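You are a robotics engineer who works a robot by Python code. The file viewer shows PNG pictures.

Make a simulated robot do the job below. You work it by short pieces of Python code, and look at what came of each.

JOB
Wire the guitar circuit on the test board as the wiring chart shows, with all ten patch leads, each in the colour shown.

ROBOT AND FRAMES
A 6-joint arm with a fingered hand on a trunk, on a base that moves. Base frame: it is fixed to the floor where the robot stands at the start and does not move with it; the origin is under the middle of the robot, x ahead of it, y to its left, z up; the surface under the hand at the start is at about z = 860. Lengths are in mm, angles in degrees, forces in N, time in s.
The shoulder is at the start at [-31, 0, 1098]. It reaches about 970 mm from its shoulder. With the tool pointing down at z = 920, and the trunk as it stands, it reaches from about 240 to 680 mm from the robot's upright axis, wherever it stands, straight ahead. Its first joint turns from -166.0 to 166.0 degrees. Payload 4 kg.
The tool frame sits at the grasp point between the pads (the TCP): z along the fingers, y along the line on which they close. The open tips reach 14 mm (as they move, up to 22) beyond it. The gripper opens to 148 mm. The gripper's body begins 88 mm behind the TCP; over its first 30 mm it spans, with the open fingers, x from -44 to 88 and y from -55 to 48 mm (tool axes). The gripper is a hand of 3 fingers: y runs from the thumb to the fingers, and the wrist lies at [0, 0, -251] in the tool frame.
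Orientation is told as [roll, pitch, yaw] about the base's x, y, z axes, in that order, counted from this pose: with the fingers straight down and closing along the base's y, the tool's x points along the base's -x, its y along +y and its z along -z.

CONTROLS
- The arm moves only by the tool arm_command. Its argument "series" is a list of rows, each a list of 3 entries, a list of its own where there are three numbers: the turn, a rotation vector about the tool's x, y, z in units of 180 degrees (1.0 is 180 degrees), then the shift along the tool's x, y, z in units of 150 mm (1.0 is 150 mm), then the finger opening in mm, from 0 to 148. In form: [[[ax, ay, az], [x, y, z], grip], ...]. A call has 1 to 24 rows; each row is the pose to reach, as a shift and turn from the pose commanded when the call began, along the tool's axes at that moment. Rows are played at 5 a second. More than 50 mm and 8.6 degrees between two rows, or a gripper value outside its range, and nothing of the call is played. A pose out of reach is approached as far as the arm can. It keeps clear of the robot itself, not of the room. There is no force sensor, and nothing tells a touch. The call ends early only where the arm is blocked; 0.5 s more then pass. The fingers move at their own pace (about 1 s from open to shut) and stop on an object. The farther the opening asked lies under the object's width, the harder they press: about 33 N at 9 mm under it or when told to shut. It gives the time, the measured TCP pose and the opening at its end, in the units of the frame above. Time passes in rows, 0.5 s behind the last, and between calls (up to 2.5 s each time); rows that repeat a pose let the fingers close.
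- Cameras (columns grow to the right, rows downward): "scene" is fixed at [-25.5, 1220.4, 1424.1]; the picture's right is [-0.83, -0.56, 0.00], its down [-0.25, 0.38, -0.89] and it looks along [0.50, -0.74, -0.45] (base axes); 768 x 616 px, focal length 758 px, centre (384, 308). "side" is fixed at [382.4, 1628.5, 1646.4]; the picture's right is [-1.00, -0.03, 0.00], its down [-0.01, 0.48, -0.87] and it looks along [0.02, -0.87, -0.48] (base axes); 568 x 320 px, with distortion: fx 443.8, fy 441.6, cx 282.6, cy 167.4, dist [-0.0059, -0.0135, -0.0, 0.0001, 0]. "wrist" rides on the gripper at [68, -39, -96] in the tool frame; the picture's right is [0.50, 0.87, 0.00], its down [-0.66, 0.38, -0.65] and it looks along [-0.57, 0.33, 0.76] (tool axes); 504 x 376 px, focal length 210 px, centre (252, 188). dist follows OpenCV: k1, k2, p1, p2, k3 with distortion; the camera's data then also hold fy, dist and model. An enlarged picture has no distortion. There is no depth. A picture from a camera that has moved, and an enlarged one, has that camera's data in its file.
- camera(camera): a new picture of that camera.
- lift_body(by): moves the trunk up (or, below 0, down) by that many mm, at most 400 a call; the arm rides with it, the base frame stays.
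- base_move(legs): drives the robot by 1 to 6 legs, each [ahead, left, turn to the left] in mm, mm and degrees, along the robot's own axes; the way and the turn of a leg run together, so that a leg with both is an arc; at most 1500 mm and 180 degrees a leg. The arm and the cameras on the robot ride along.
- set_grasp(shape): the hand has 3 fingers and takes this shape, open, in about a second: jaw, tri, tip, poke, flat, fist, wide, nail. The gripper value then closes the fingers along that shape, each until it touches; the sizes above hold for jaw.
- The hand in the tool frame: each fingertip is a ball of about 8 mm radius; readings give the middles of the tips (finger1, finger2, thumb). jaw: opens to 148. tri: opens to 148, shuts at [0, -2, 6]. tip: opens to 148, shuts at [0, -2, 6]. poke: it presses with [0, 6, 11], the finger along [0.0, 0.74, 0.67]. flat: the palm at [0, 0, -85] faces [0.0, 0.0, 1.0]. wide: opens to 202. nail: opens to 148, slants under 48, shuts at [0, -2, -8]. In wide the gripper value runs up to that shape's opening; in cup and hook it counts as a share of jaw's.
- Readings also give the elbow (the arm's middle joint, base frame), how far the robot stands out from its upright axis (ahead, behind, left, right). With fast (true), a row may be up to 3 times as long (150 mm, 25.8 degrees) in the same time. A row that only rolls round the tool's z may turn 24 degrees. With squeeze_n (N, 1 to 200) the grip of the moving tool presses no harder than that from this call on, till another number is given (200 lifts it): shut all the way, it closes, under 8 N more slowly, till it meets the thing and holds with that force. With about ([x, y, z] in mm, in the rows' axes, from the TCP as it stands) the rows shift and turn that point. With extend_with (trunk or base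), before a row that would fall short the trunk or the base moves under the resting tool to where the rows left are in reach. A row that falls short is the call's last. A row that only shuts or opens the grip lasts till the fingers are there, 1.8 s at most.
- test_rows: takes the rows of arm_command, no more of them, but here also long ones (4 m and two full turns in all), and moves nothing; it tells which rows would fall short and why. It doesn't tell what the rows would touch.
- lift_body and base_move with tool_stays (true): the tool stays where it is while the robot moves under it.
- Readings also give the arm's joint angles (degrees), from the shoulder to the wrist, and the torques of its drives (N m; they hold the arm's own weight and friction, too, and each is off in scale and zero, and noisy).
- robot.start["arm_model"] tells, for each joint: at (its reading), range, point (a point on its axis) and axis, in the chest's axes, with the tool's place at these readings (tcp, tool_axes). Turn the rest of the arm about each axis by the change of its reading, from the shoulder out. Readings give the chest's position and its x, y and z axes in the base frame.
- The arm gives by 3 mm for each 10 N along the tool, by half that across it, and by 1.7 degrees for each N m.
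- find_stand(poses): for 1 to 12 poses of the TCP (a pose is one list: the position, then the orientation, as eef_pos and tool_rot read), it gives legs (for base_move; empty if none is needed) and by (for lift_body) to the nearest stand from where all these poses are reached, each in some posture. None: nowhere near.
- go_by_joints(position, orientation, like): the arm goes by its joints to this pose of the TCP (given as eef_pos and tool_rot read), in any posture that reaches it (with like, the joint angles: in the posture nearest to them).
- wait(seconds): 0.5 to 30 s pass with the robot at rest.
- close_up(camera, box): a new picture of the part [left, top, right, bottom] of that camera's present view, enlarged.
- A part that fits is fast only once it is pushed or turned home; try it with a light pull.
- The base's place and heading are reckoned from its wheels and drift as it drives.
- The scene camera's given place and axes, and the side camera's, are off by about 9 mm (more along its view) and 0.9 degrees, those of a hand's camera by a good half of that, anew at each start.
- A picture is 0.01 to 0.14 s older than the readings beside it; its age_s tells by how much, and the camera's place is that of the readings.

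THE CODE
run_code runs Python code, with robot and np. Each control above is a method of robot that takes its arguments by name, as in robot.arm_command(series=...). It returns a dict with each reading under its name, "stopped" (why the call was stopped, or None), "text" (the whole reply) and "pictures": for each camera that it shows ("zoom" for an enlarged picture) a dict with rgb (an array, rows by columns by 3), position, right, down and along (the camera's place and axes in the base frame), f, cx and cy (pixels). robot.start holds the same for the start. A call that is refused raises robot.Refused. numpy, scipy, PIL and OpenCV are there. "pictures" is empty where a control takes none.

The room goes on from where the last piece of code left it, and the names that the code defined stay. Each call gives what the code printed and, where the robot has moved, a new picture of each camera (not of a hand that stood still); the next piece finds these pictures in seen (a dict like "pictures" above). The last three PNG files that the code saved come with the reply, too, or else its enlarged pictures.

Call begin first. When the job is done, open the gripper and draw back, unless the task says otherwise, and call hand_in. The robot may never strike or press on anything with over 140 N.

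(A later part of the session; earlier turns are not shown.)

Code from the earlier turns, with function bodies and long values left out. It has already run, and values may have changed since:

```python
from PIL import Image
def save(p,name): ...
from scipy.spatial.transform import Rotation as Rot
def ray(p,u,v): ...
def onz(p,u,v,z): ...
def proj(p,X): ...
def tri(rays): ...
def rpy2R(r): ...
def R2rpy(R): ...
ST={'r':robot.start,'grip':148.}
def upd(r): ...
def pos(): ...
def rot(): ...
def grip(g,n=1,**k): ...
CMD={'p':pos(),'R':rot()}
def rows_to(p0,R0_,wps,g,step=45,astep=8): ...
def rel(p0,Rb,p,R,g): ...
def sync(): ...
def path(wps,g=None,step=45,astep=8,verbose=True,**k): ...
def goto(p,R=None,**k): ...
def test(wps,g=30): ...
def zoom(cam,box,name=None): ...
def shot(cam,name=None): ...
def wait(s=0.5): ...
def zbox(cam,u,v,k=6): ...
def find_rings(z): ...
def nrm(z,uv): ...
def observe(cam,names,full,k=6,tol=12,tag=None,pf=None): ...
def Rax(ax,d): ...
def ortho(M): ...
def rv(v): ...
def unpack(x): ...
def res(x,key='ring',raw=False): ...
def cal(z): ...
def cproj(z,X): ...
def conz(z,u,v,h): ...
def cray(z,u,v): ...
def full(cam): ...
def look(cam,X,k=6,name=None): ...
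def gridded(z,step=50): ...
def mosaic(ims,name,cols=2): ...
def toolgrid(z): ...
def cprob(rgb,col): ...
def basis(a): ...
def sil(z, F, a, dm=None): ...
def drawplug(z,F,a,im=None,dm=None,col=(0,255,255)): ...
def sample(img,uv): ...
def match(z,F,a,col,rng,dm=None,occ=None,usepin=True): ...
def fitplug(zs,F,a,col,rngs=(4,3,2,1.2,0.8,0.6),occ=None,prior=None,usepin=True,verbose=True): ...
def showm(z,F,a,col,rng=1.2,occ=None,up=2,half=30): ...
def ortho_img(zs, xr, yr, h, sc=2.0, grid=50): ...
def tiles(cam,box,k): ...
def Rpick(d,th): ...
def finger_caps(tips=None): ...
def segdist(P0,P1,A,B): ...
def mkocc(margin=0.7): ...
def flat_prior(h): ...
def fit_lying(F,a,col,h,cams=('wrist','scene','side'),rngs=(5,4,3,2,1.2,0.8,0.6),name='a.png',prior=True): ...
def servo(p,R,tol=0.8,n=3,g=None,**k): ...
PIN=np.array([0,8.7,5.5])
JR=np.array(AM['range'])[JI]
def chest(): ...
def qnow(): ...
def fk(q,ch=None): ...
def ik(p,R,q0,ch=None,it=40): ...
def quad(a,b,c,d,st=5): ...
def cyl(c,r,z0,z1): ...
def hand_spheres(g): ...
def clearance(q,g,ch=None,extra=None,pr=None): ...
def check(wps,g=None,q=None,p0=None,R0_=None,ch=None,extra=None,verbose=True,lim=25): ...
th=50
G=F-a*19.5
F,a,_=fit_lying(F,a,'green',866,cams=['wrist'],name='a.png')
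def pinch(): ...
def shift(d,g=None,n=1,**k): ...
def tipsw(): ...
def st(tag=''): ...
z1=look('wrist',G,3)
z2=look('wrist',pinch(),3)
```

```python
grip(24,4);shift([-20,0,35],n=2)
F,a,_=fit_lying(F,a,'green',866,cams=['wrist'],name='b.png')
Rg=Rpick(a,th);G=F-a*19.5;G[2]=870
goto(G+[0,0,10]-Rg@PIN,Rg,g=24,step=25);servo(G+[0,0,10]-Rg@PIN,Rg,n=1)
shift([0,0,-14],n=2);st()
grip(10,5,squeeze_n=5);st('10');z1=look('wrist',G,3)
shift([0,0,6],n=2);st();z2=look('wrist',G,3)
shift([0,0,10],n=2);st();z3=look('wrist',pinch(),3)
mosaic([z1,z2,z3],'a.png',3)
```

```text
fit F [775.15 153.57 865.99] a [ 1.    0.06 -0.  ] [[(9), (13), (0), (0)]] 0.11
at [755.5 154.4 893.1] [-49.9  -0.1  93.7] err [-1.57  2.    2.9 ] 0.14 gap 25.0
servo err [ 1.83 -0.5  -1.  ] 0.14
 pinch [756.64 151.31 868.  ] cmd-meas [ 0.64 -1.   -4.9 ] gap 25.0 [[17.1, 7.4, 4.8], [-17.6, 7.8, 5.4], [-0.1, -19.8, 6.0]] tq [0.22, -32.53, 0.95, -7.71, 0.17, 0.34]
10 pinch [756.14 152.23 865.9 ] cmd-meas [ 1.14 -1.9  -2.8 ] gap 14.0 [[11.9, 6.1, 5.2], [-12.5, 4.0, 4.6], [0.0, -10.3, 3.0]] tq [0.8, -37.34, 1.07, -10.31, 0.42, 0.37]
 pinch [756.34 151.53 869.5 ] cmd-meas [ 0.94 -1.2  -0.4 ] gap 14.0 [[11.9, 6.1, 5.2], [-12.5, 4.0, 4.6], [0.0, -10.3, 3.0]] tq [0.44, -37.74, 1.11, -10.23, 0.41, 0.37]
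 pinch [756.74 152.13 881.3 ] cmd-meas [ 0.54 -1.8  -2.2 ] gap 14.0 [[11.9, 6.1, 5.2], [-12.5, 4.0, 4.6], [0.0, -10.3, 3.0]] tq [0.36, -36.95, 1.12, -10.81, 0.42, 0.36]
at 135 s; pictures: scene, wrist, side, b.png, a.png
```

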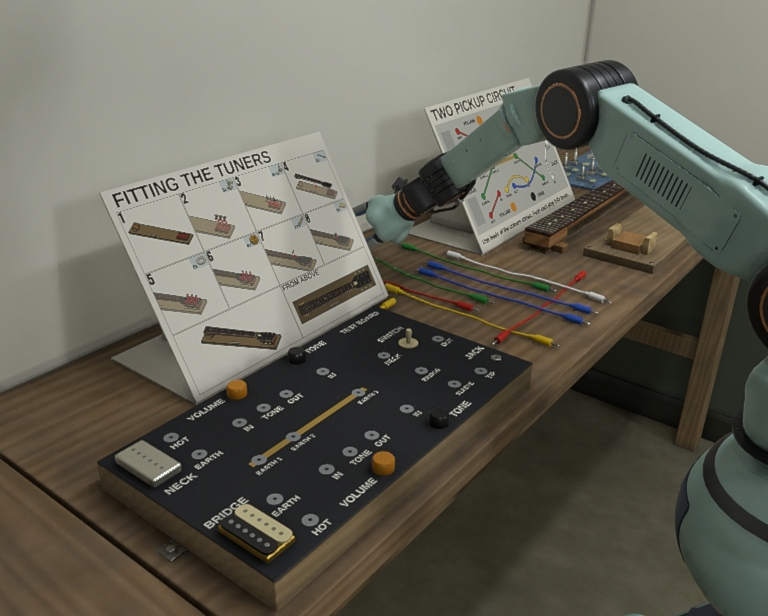

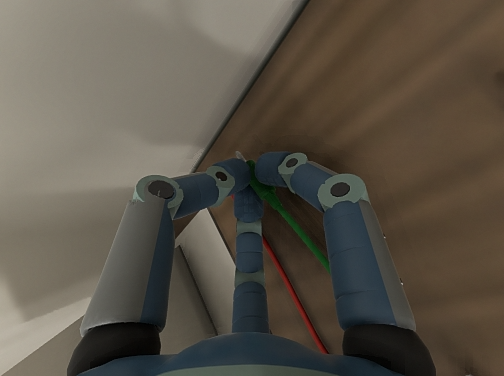

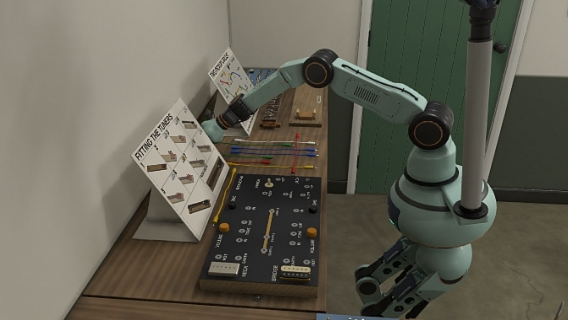

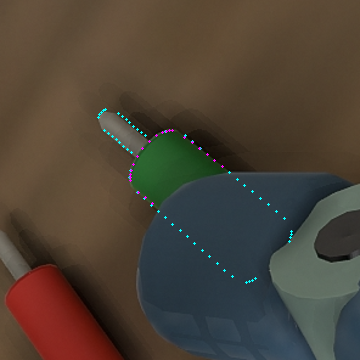

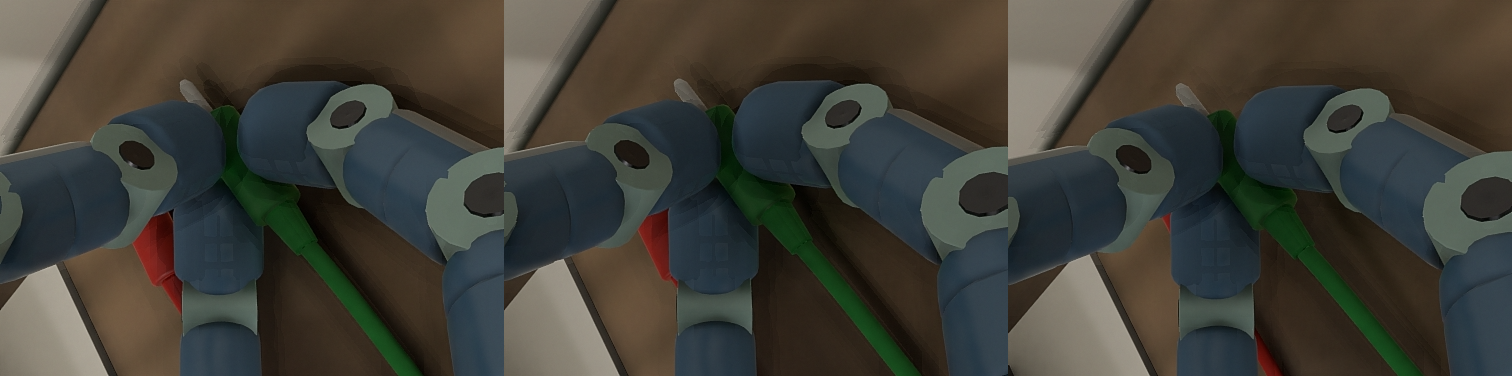

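```python
def W(G,R): 
    R=rpy2R(R) if np.ndim(R)==1 else R
    return (np.array(G,float)-R@PIN,R)
wps=[W([720,160,960],CMD['R']),W([600,170,1060],Rpick([1,0],25)),W([520,180,1160],Rpick([1,0],0))]
ok,c,q=check(wps,g=12)
if ok: path(wps,step=25,astep=5);st()
z1=look('wrist',pinch(),3);z2=look('scene',pinch()+[0,0,-130],2)
mosaic([z1,z2],'a.png')
```

```text
0 q [25. 42. 76. 77. 24. 89.]  {}
1 q [ 25.  26.  77.  18.  47. 147.]  {}
2 q [ 23.  29.  53.   4.  91. 158.]  {}
at [ 527.2  181.7 1166.9] [ 0.1  0.  89.9] err [-1.5  1.7  1.4] 0.14 gap 13.7
 pinch [ 518.49  181.72 1161.42] cmd-meas [ 1.5 -1.7 -1.4] gap 13.7 [[11.9, 4.3, 4.9], [-11.6, 3.5, 5.4], [0.0, -10.3, 3.0]] tq [0.4, -29.69, 1.09, -11.16, 0.24, 0.34]
at 139 s; pictures: scene, wrist, side, a.png
```

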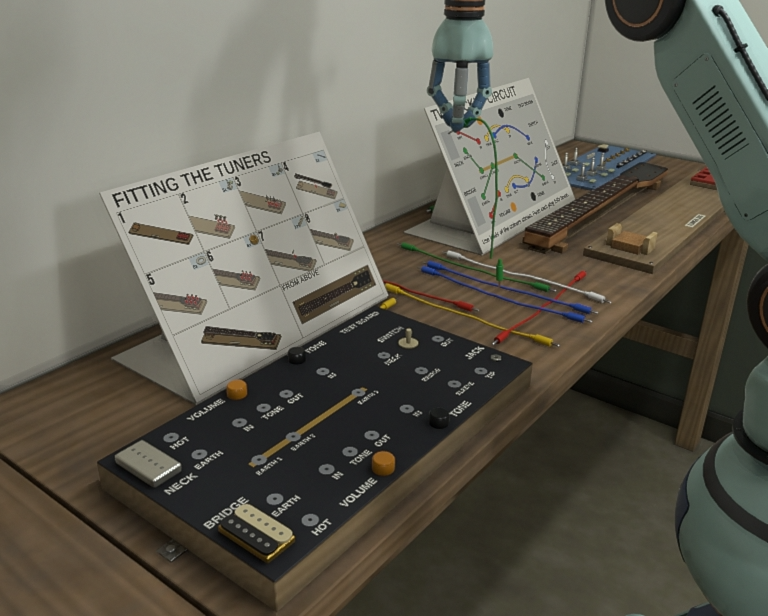

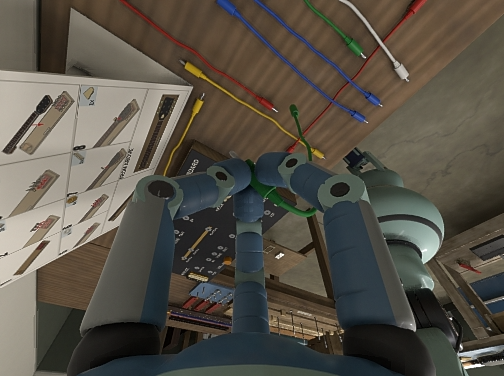

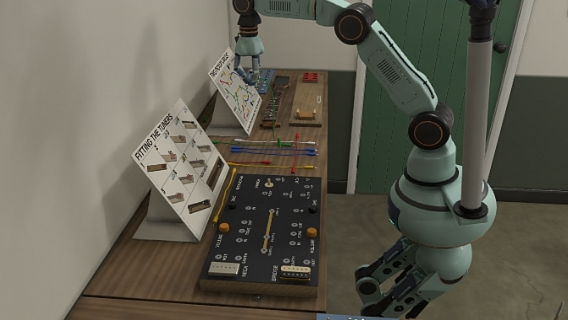

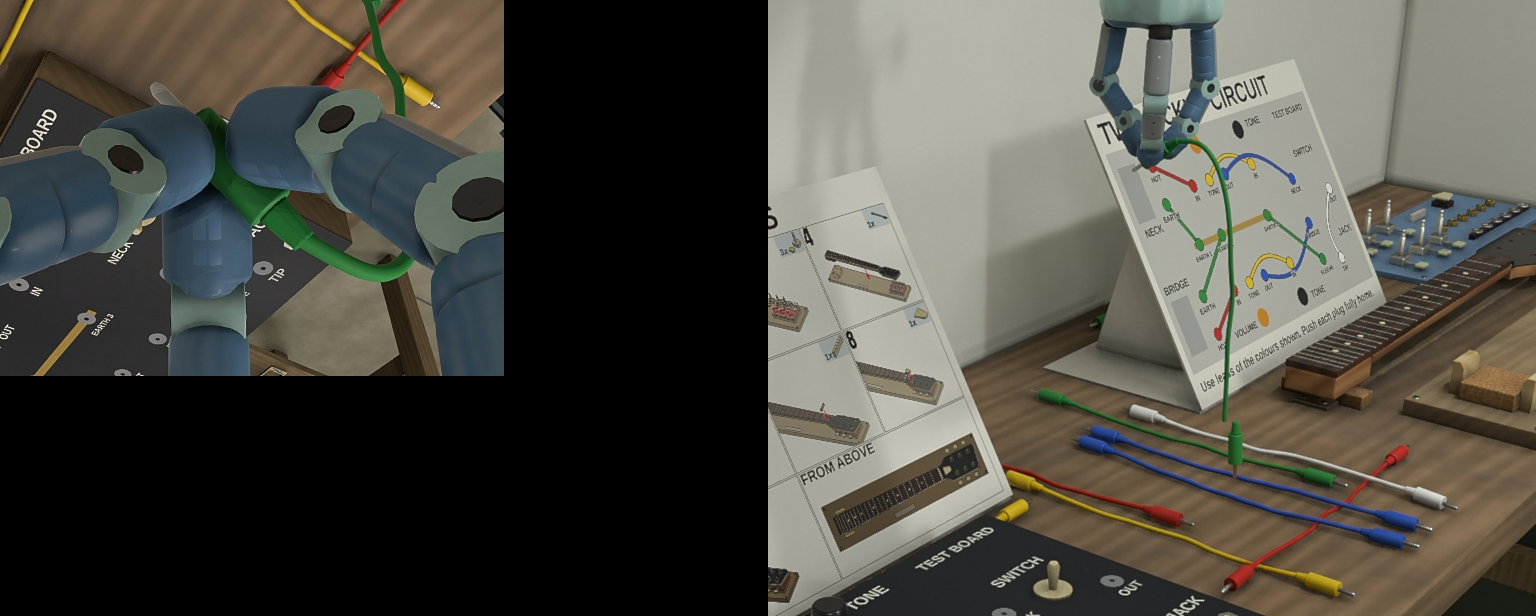

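```python
wps=[W([490,200,1170],[0,0,-180]),W([460,220,1180],[0,0,-90]),W([440,260,1200],[0,0,0]),W([440,300,1210],[20,0,0])]
ok,c,q=check(wps,g=12)
if ok: path(wps,step=30,astep=8);st()
z1=look('wrist',pinch(),3.5);z2=look('side',pinch(),6);z3=look('scene',pinch()+[0,0,-130],2)
mosaic([z1,z2,z3],'a.png',3)
```

```text
0 q [22. 19. 66.  3. 86. 69.]  {}
1 q [ 23.  12.  76.   3.  84. -22.]  {}
2 q [  20.    9.   77.    3.   86. -109.]  {}
3 q [  25.   11.   75.   22.   94. -115.]  {}
at [ 441.9  290.8 1212.8] [19.9  0.  -0.1] err [1.9  0.86 0.61] 0.14 gap 10.0
 pinch [ 441.92  300.85 1210.59] cmd-meas [-1.9  -0.86 -0.61] gap 10.0 [[11.5, 6.9, 6.2], [-10.6, 6.0, 6.1], [0.2, -13.2, 6.3]] tq [0.41, -21.86, 1.02, -10.78, 0.49, 0.52]
at 150 s; pictures: scene, wrist, side
```

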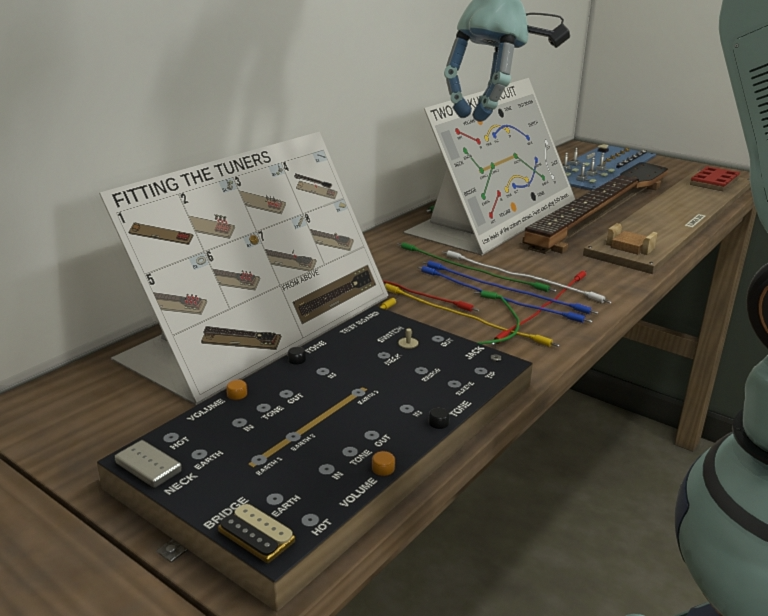

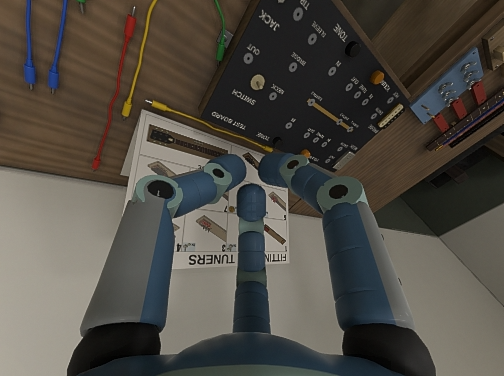

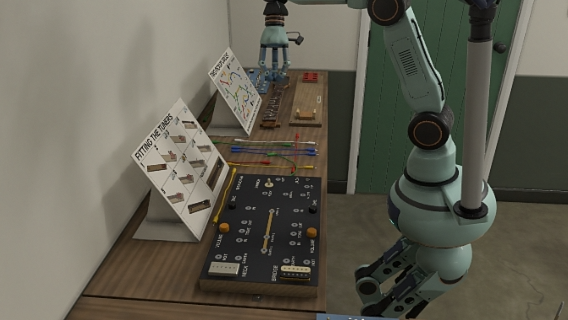

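```python
goto([420,200,1130],Rax('y',20)@rpy2R([0,0,-30]),g=148,squeeze_n=200);wait()
zs=tiles('wrist',[100,0,420,230],3)
ortho_img(zs,(250,680),(0,420),866,2).save('a.png')
```

```text
at [ 417.3  203.1 1129.8] [-10.3  17.2 -31.2] err [-2.7  3.1 -0.2] 0.36 gap 147.8
at 152 s; pictures: scene, wrist, side, a.png
```

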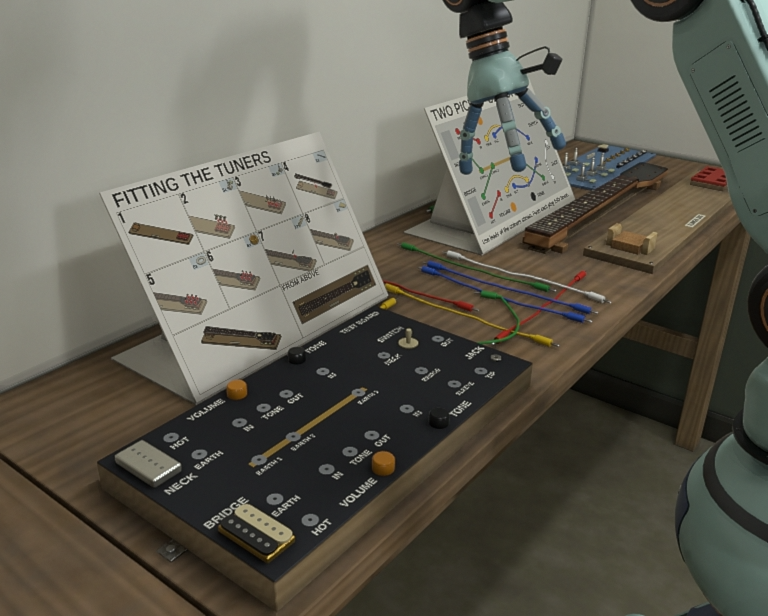

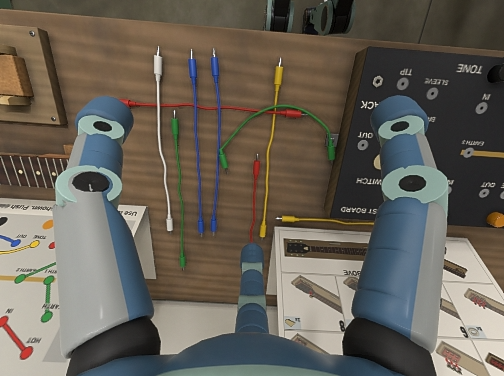

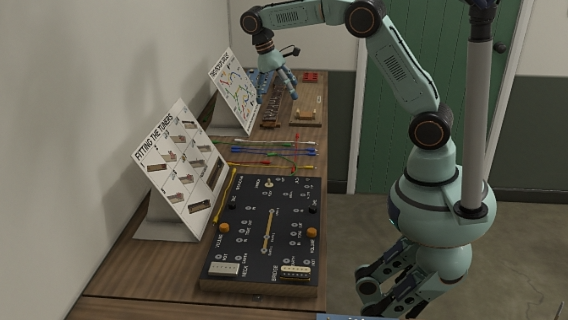

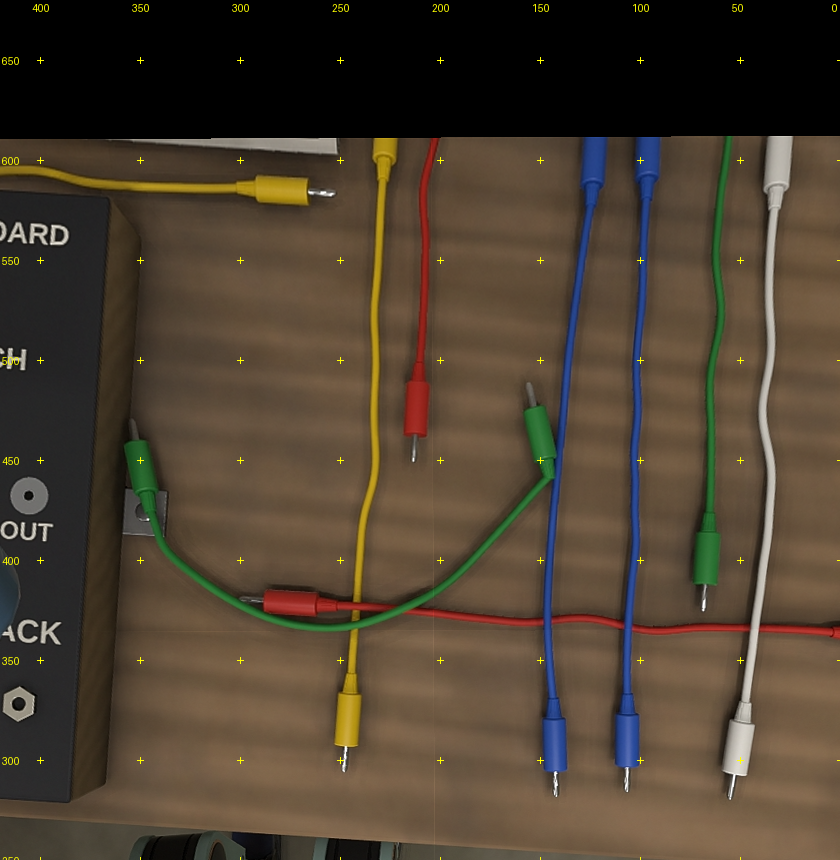

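```python
F,a,_=fit_lying([309,247,866],[-1,0.05,0],'yellow',866,name='b.png')
upd(robot.set_grasp(shape='nail'));ST['grip']=148
Rn=rpy2R([0,0,np.degrees(np.arctan2(-a[1],-a[0]))]);c=F-a*13
pn=np.r_[c[:2],860]-Rn@[0,-6,0]
goto(pn+[0,0,100],Rn,g=34);goto(pn+[0,0,18],Rn);servo(pn+[0,0,18],Rn,n=1)
for dz in[-12,-3,-2,-2,-2]:
    shift([0,0,dz],n=2);print(pos(),ST['r']['fingertips'],ST['r']['joint torques'])
z1=look('wrist',c,2.5);z2=look('scene',c,6)
mosaic([z1,z2],'a.png')
```

```text
fit F [309.13 247.09 865.5 ] a [-1.    0.07  0.  ] [[(28), (0), (0), (0)], [(28), (16), (0), (0)], [(28), (12), (0), (0)]] 0.18
at [320.8 253.4 962.9] [ 0.   0.  -4.1] err [-1.73  1.27  2.9 ] 0.07 gap 74.8
at [320.3 255.6 883. ] [ 0.   0.1 -4.2] err [-2.23  3.47  5.  ] 0.1 gap 34.3
servo err [ 1.87 -1.83 -1.3 ] 0.1
[324.4 251.5 864.7] [[21.6, 12.4, -8.2], [-20.6, 12.7, -8.2], [0.6, -25.0, -8.1]] [0.15, -21.78, 1.03, -5.73, 0.19, 0.22, -0.24]
[325.  252.6 859.8] [[21.6, 12.4, -8.2], [-20.6, 12.7, -8.2], [0.6, -25.0, -8.1]] [0.27, -21.55, 0.99, -5.62, 0.21, 0.23, -0.21]
[325.7 251.9 860.2] [[21.6, 12.4, -8.2], [-20.6, 12.7, -8.2], [0.6, -25.0, -8.1]] [-0.1, -19.71, 0.92, -5.39, 0.18, 0.34, -0.15]
[325.7 251.  858.3] [[20.4, 13.0, -8.7], [-21.5, 13.4, -9.1], [0.1, -23.9, -9.8]] [-0.02, -16.73, 0.99, -4.44, -0.01, 0.12, -0.13]
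[325.7 250.9 858.2] [[20.4, 13.0, -8.7], [-21.5, 13.4, -9.1], [0.1, -23.9, -9.8]] [1.11, -12.91, 1.02, -2.68, -0.21, -0.06, -0.11]
at 160 s; pictures: scene, wrist, side, b.png, a.png
```

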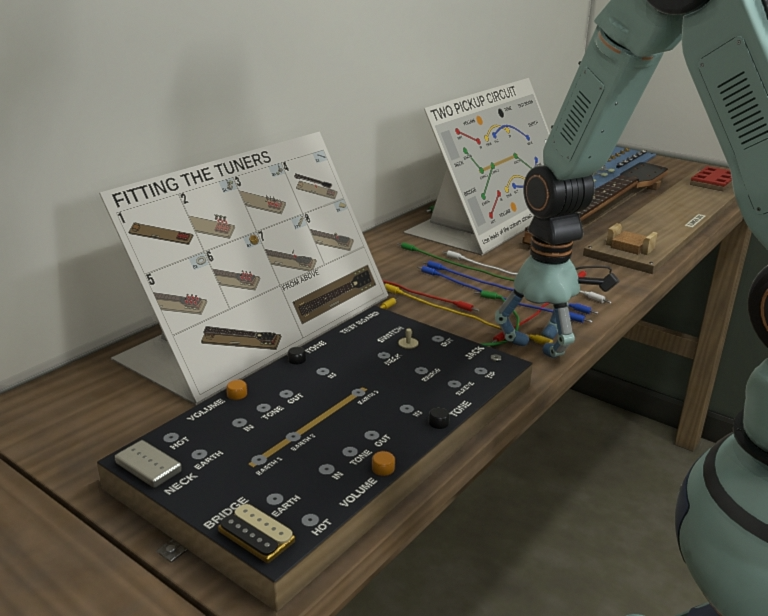

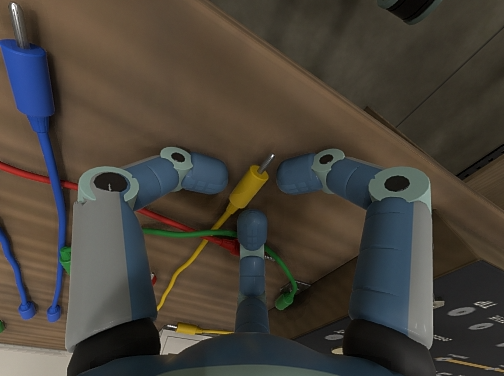

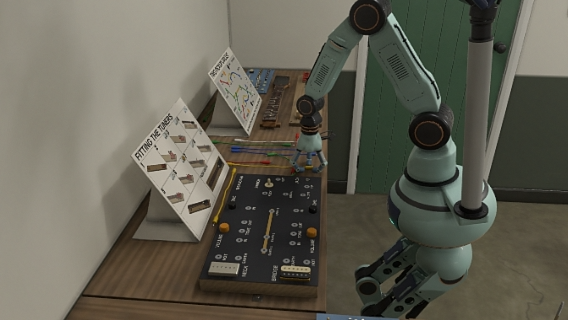

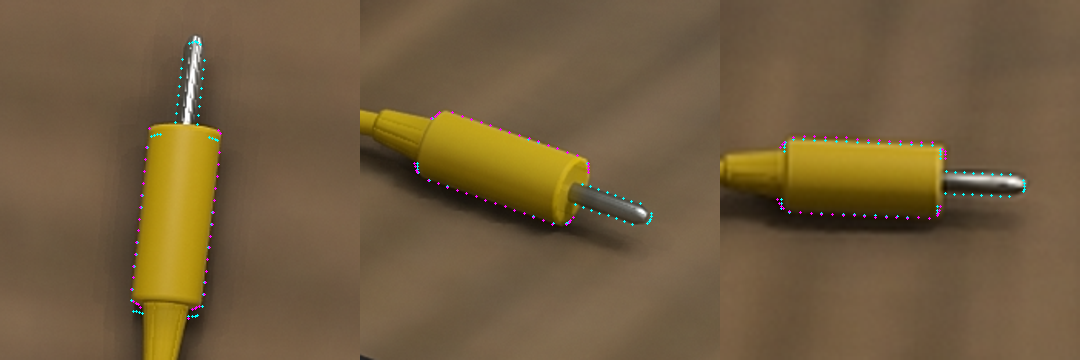

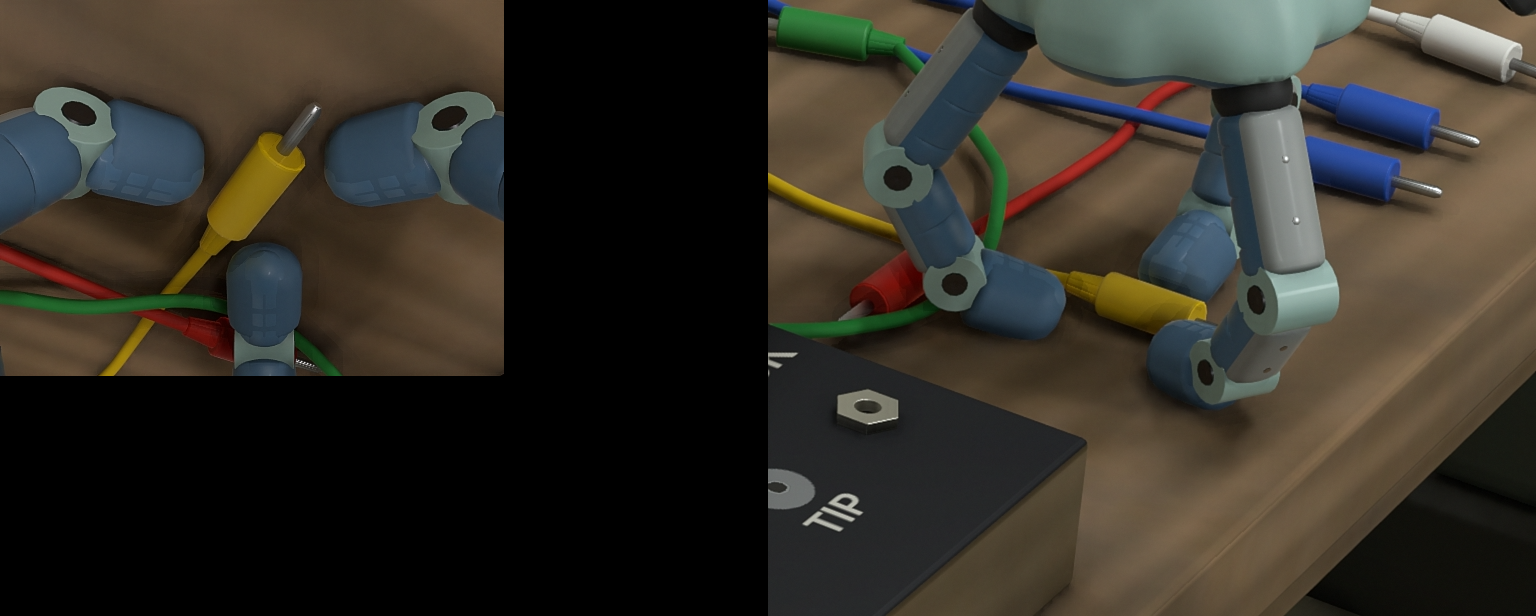

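```python
shift([0,0,6],n=2);shift([-3,0,0],n=2);shift([0,0,-3],n=2);print(pos(),ST['r']['joint torques'])
grip(0,5,squeeze_n=5);print(pos(),ST['r']['finger_gap'],ST['r']['fingertips'],ST['r']['joint torques'])
z1=look('wrist',c,3);z2=look('scene',c,6)
path([(CMD['p']+[0,0,8],None),(CMD['p']+[0,0,16],None),(CMD['p']+[0,0,24],None)]);print(pos(),ST['r']['finger_gap'],ST['r']['fingertips'])
z3=look('wrist',c+[0,0,22],3);z4=look('scene',c+[0,0,22],6)
cr=lambda z:Image.fromarray(z['rgb']).crop((132,120,636,496))
mosaic([z1,cr(z2),z3,cr(z4)],'a.png')
```

```text
[322.4 250.3 858. ] [-0.95, -19.1, 1.07, -4.32, 0.22, 0.4, -0.13]
[322.4 250.3 858.5] 19.9 [[13.3, 8.0, -10.4], [-13.2, 8.0, -9.7], [-0.5, -15.8, -10.0]] [-0.92, -18.19, 1.04, -4.19, 0.26, 0.45, -0.12]
at [321.1 249.6 879.3] [ 0.   0.1 -4.3] err [-0.67  0.93  0.3 ] 0.16 gap 18.5
[321.1 249.6 879.3] 18.5 [[12.1, 8.5, -10.3], [-11.4, 7.4, -10.4], [-0.4, -16.8, -9.1]]
at 165 s; pictures: scene, wrist, side, a.png
```

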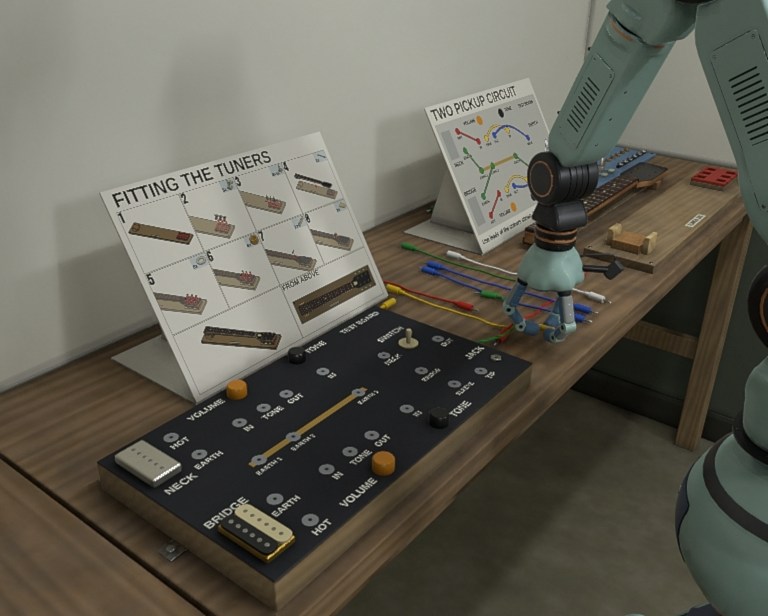

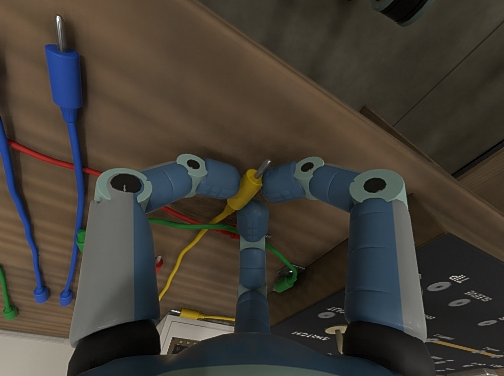

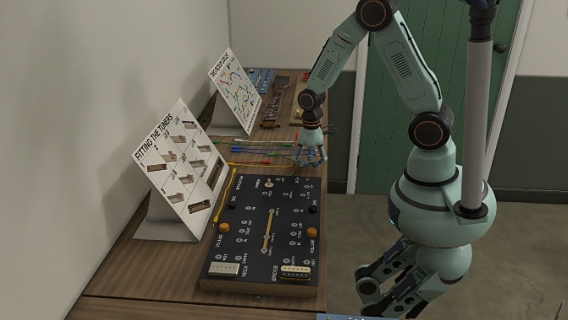

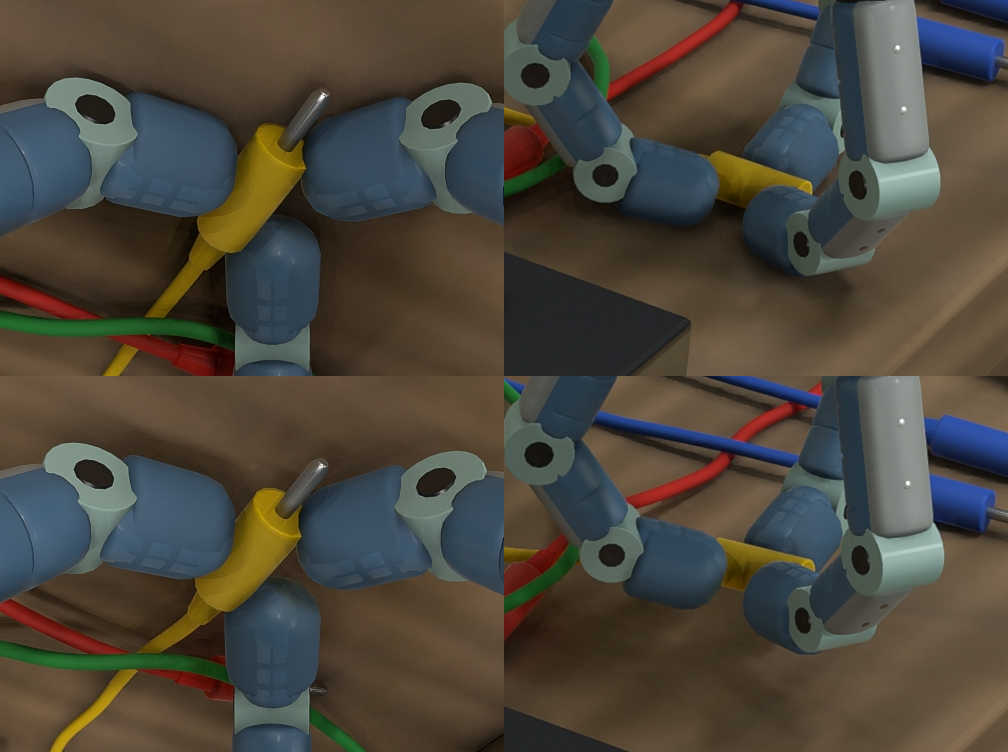

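```python
def inhand(Ft,at,col,cams=('wrist','scene','side'),name='a.png',rngs=(4,3,2,1.2,0.8,0.6),margin=-0.5,usepin=False):
    F=pos()+rot()@Ft;a=rot()@at;zs=[]
    for c in cams:
        fz=cal(full(c));dep=(F-fz['position'])@fz['along'];H=fz['rgb'].shape[0]
        zs.append(look(c,F-a*8,float(np.clip(H*dep/fz['f']/75,1.5,6))))
    occ=mkocc(margin)
    F,a,info=fitplug(zs,F,a,col,rngs=rngs,occ=occ,usepin=usepin,verbose=False)
    if name: mosaic([showm(z,F,a,col,1.5,occ)[0] for z in zs],name,cols=3)
    Ft=rot().T@(F-pos());at=rot().T@a
    print('in hand F',Ft,'a',at.round(3),'centre',Ft-13*at,np.array(info['n']).tolist(),round(info['rms'],2))
    return Ft,at,info
Ft,at,_=inhand(np.array([13,-4,-10.]),np.array([1,0,0.]),'yellow',name='b.png')
wait(8);print(ST['r']['finger_gap'],ST['r']['fingertips'])
Ft,at,_=inhand(Ft,at,'yellow')
```

```text
in hand F [12.03 -4.1  -6.32] a [ 1.    0.03 -0.07] centre [-0.93 -4.45 -5.41] [[13, 6, 0, 0], [12, 0, 0, 0], [11, 0, 0, 0]] 0.19
16.3 [[12.1, 8.5, -10.3], [-10.8, 8.2, -10.3], [0.1, -15.7, -9.2]]
in hand F [11.97 -3.83 -5.68] a [ 1.    0.03 -0.08] centre [-0.98 -4.25 -4.6 ] [[12, 6, 0, 0], [8, 0, 0, 0], [7, 0, 0, 0]] 0.15
at 173 s; pictures: scene, wrist, side, b.png, a.png
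```

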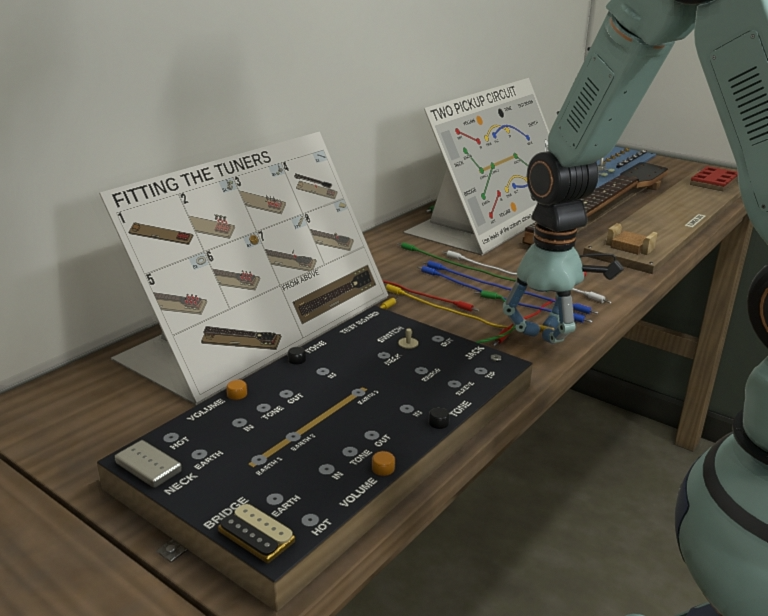

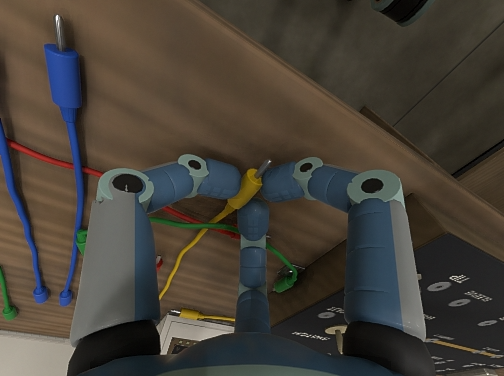

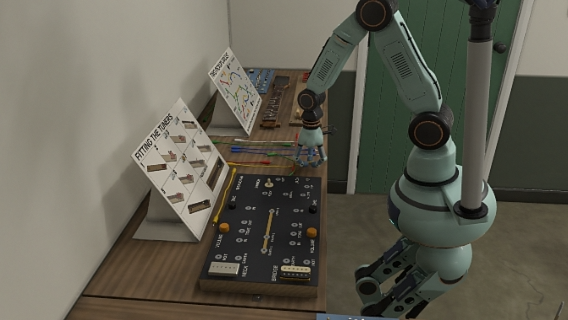

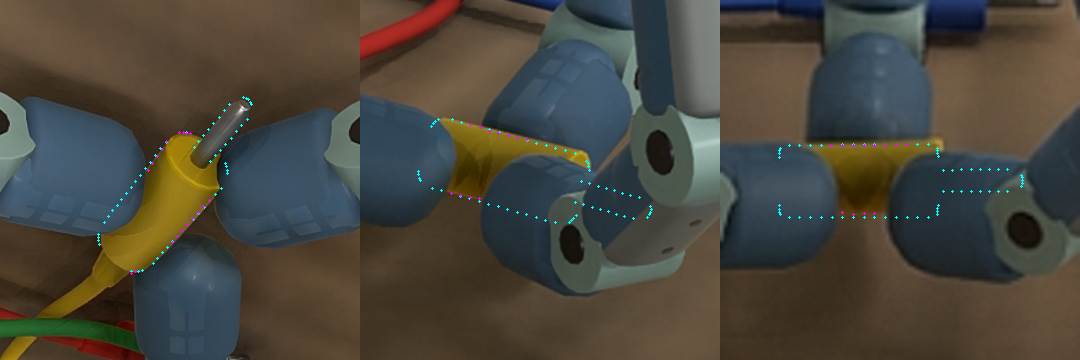

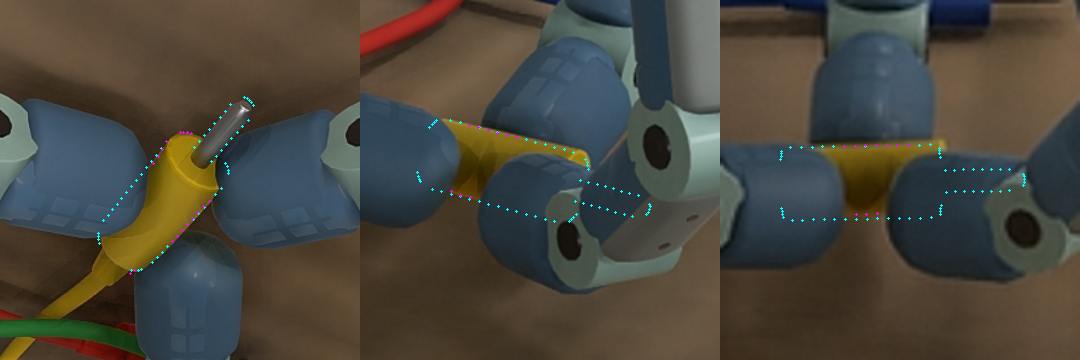

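```python
shift([0,0,-18],n=2);grip(30,5);shift([0,0,40],n=2);shift([0,0,45]);shift([0,0,45])
upd(robot.set_grasp(shape='jaw'));ST['grip']=148
def seedq(p,R,ch):
    w=p-R[:,2]*251;v=ch[1].T@(w-ch[0])-[30,0,0];best=None
    q=np.array([-np.degrees(np.arctan2(v[1],v[0])),20,90,0,60,0.])
    pp,RR,_,_=fk(q,ch);p0=w+np.array([0,0,-251.])
    zc=R[:,2];ax=np.cross(zc,[0,0,-1.]);s=np.linalg.norm(ax);Rv=(Rot.from_rotvec(ax/s*np.arccos(-zc[2])).as_matrix() if s>1e-6 else np.eye(3))@R
    yaw=R2rpy(Rv)[2];q[5]=(-90-yaw-q[0]+180)%360-180
    q,e=ik(p0,Rv,q,ch)
    rvv=Rot.from_matrix(R@Rv.T).as_rotvec()
    for t in np.linspace(0,1,5)[1:]:
        Rt=Rot.from_rotvec(rvv*t).as_matrix()@Rv;q,e=ik(w+Rt[:,2]*251,Rt,q,ch)
    q[5]=(q[5]+180)%360-180
    return q,e
ch0=chest()
for off in([0,0,0],[0,0,60],[70,200,0],[70,200,60]):
    ch=(ch0[0]+off,ch0[1]);print('chest offset',off)
    for G in([350,780],[550,770],[380,640],[515,640],[350,450],[460,450]):
        s=''
        for az in range(0,360,45):
            R=Rpick([np.cos(np.radians(az)),np.sin(np.radians(az))],45);q,e=seedq(np.r_[G,915]-R@PIN,R,ch)
            bad=e>1 or (np.minimum(q-JR[:,0],JR[:,1]-q)[:5]<1).any()
            s+=' %3d:%s'%(az,'   --   ' if bad else '%3d/%4d'%(q[4],q[5]))
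        print(G,s)
```

```text
chest offset [0, 0, 0]
[350, 780]    0: 45/ -42  45:   --     90: 34/  42 135: 67/  47 180:100/  33 225:   --    270:103/ -27 315: 73/ -41
[550, 770]    0: 33/ -68  45:  9/  44  90: 49/  71 135:   --    180:   --    225:   --    270:   --    315: 75/ -66
[380, 640]    0: 39/ -28  45: 29/   5  90: 45/  37 135: 72/  37 180: 96/  20 225:102/  -6 270: 86/ -27 315: 61/ -35
[515, 640]    0: 29/ -43  45: 21/  33  90: 53/  55 135: 92/  48 180:   --    225:   --    270: 97/ -45 315: 60/ -52
[350, 450]    0:   --     45:   --     90: 58/  26 135: 77/  21 180: 87/   4 225: 83/ -13 270: 67/ -24 315: 49/ -21
[460, 450]    0: 29/  -8  45: 37/  31  90: 63/  39 135: 89/  28 180:105/   4 225: 96/ -22 270: 72/ -36 315: 46/ -36
chest offset [0, 0, 60]
[350, 780]    0: 45/ -32  45:   --     90: 34/  29 135: 63/  43 180: 96/  31 225:   --    270: 99/ -26 315: 70/ -37
[550, 770]    0: 33/ -57  45: 13/  22  90: 47/  65 135:   --    180:   --    225:   --    270:   --    315: 72/ -63
[380, 640]    0: 44/ -15  45:-38/ 178  90: 43/  26 135: 68/  33 180: 91/  19 225: 97/  -5 270: 81/ -24 315: 58/ -28
[515, 640]    0: 32/ -30  45: 26/  19  90: 50/  49 135: 88/  45 180:   --    225:   --    270: 94/ -42 315: 57/ -46
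[350, 450]    0:   --     45:   --     90: 53/  18 135: 71/  18 180: 82/   4 225: 77/ -12 270: 61/ -19 315: 49/  -8
[460, 450]    0:   --     45: 40/  18  90: 59/  33 135: 85/  26 180:101/   4 225: 92/ -20 270: 68/ -32 315: 45/ -25
chest offset [70, 200, 0]
[350, 780]    0:   --     45:   --     90: 46/  21 135: 64/  26 180: 80/  15 225: 85/  -2 270: 75/ -16 315: 59/ -21
[550, 770]    0: 29/ -28  45: 28/  28  90: 55/  46 135: 87/  39 180:   --    225:113/ -18 270: 85/ -38 315: 54/ -44
[380, 640]    0:   --     45:   --     90: 57/  21 135: 73/  17 180: 82/   3 225: 78/ -11 270: 64/ -20 315:   --   
[515, 640]    0:   --     45: 38/  29  90: 63/  37 135: 88/  27 180:102/   3 225: 94/ -21 270: 70/ -35 315: 45/ -34
[350, 450]    0:   --     45: 56/  18  90: 71/  16 135: 81/   4 180: 80/ -11 225: 66/ -22 270: 49/ -20 315:   --   
[460, 450]    0: 37/  16  45: 53/  31  90: 76/  28 135: 93/  11 180: 94/ -11 225: 77/ -29 270: 53/ -34 315: 35/ -15
chest offset [70, 200, 60]
[350, 780]    0:   --     45:   --     90: 44/   7 135: 59/  20 180: 75/  13 225: 79/  -1 270: 69/ -13 315: 55/ -11
[550, 770]    0: 35/ -17  45: 32/  15  90: 52/  40 135: 83/  36 180:112/  15 225:109/ -17 270: 81/ -35 315: 52/ -36
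[380, 640]    0:   --     45:   --     90: 52/  12 135: 67/  14 180: 76/   3 225: 72/  -9 270: 59/ -14 315:   --   
[515, 640]    0:-41/ 177  45: 41/  16  90: 59/  31 135: 83/  24 180: 97/   3 225: 89/ -19 270: 66/ -30 315: 45/ -22
[350, 450]    0:   --     45: 53/   6  90: 65/  12 135: 75/   3 180: 73/ -10 225: 60/ -17 270: 46/  -7 315:   --   
[460, 450]    0: 46/   6  45: 51/  21  90: 71/  24 135: 88/  10 180: 89/ -10 225: 72/ -26 270: 50/ -25 315:-42/ 177
at 179 s; pictures: scene, wrist, side
```

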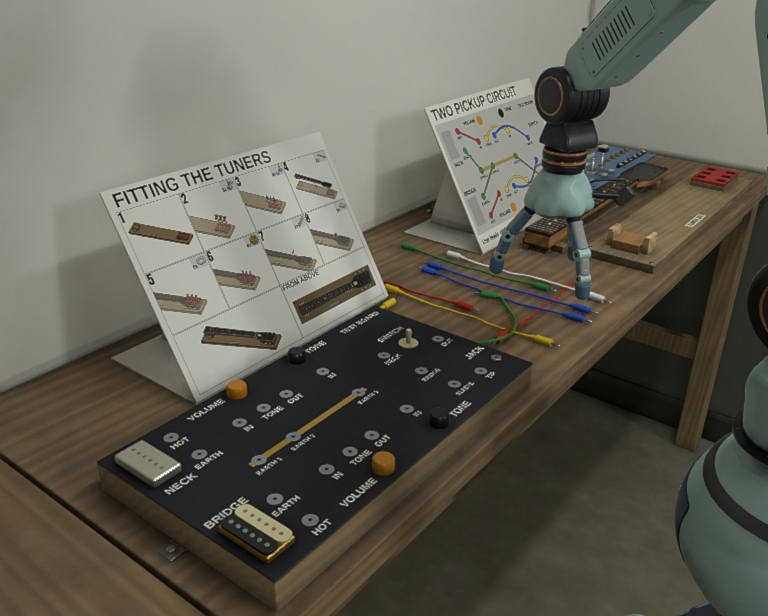

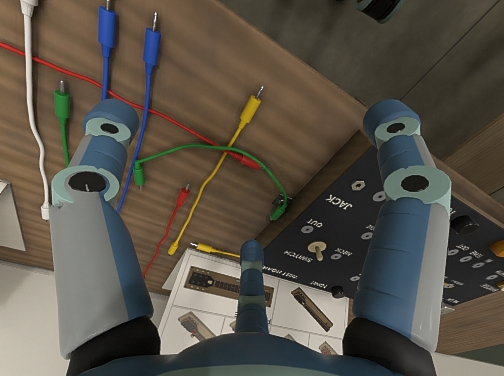

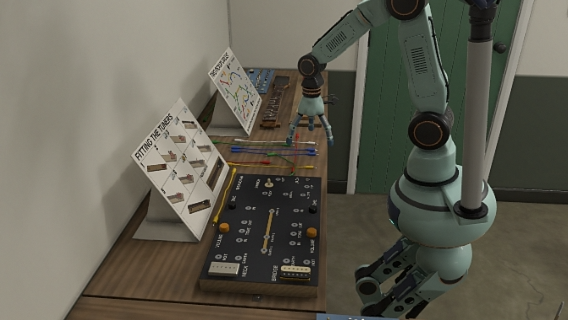

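```python
def settle(n=1): return shift([0,0,0],n=n)
def servo(p,R,tol=1.0,n=2,g=None,verbose=True,**k):
    p=np.array(p,float)
    for i in range(n):
        e=p-pos();er=Rot.from_matrix(R@rot().T).as_rotvec()
        if np.linalg.norm(e)<tol and np.degrees(np.linalg.norm(er))<0.6: break
        Rn=Rot.from_rotvec(er).as_matrix()@CMD['R'] if np.degrees(np.linalg.norm(er))>0.5 else CMD['R']
        path([(CMD['p']+e*0.85,Rn)]*3,g=g,verbose=False,**k)
    if verbose: print('servo err',pos()-p,round(np.degrees(np.linalg.norm(Rot.from_matrix(R@rot().T).as_rotvec())),2))
def go(wps,g=None,hold=3,lim=12,gc=None,**k):
    ok,c,q=check(wps,g=gc if gc is not None else (ST['grip'] if g is None else g),verbose=False)
    if not ok or min(v for kk,v in c.items() if kk not in('table','board'))<lim-10 or min(c['table'],c['board'])<-8:
        check(wps,g=gc if gc is not None else g);raise RuntimeError('check failed')
    return path(list(wps)+[wps[-1]]*hold,g=g,**k)
F,a,_=fit_lying([308,247,866],[-1,0.05,0],'yellow',866,cams=['scene','side'],name=None)
th=45;Rg=Rpick(a,th);G=F-a*19;G[2]=870
go([W([340,247,1000],[0,0,-90]),W(G+[0,0,70]-a*50,Rg)],g=40)
F,a,_=fit_lying(F,a,'yellow',866,name='b.png')
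Rg=Rpick(a,th);G=F-a*19;G[2]=870
go([W(G+[0,0,12],Rg)],g=24,step=25);servo(*W(G+[0,0,12],Rg))
shift([0,0,-16],n=3);st()
grip(0,5,squeeze_n=2);st('shut')
shift([0,0,12],n=1);shift([0,0,12],n=1);st('lifted')
t=np.radians(90-th);at=np.array([0,-np.sin(t),np.cos(t)]);Ft=np.array([0,8.7,5.5])+at*19+3*np.array([0,np.cos(t),np.sin(t)])
Ft,at,_=inhand(Ft,at,'yellow')
```

```text
fit F [307.86 247.68 866.  ] a [-1.    0.06 -0.  ] [[(28), (16), (0), (0)], [(28), (10), (0), (0)]] 0.16
at [375.4 245.5 951.6] [-44.8   0.1 -93.5] err [0.91 1.62 1.56] 0.33 gap 41.2
fit F [307.94 246.69 865.54] a [-1.    0.06  0.  ] [[(28), (21), (0), (0)], [(28), (14), (0), (0)], [(26), (9), (0), (0)]] 0.24
at [324.8 247.9 893.9] [-44.7   0.2 -93.4] err [0.15 2.14 1.86] 0.43 gap 24.5
servo err [ 0.45 -1.36 -0.94] 0.43
 pinch [328.91 243.9  867.17] cmd-meas [-1.96 -0.51 -3.47] gap 24.3 [[16.9, 5.9, 5.2], [-16.3, 6.0, 5.3], [0.4, -19.6, 6.0]] tq [0.41, -24.23, 0.93, -5.27, 0.18, -0.58]
shut pinch [327.96 243.37 865.16] cmd-meas [-1.06 -0.01 -1.47] gap 8.4 [[11.0, 2.8, 5.3], [-13.4, 4.0, 5.0], [0.3, -11.0, 5.8]] tq [0.04, -26.58, 1.0, -5.4, 0.28, 0.16]
lifted pinch [325.58 244.08 887.36] cmd-meas [ 1.34 -0.71  0.33] gap 8.1 [[10.8, 5.0, 7.0], [-13.4, 4.7, 5.9], [-0.2, -10.2, 5.2]] tq [-0.28, -29.36, 0.92, -7.32, 0.13, 1.11]
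in hand F [-0.92 -4.03 19.46] a [-0.03 -0.72  0.7 ] centre [-0.52  5.29 10.4 ] [[4, 3, 0, 0], [6, 8, 0, 0], [4, 4, 0, 0]] 0.21
at 190 s; pictures: scene, wrist, side, b.png, a.png
```

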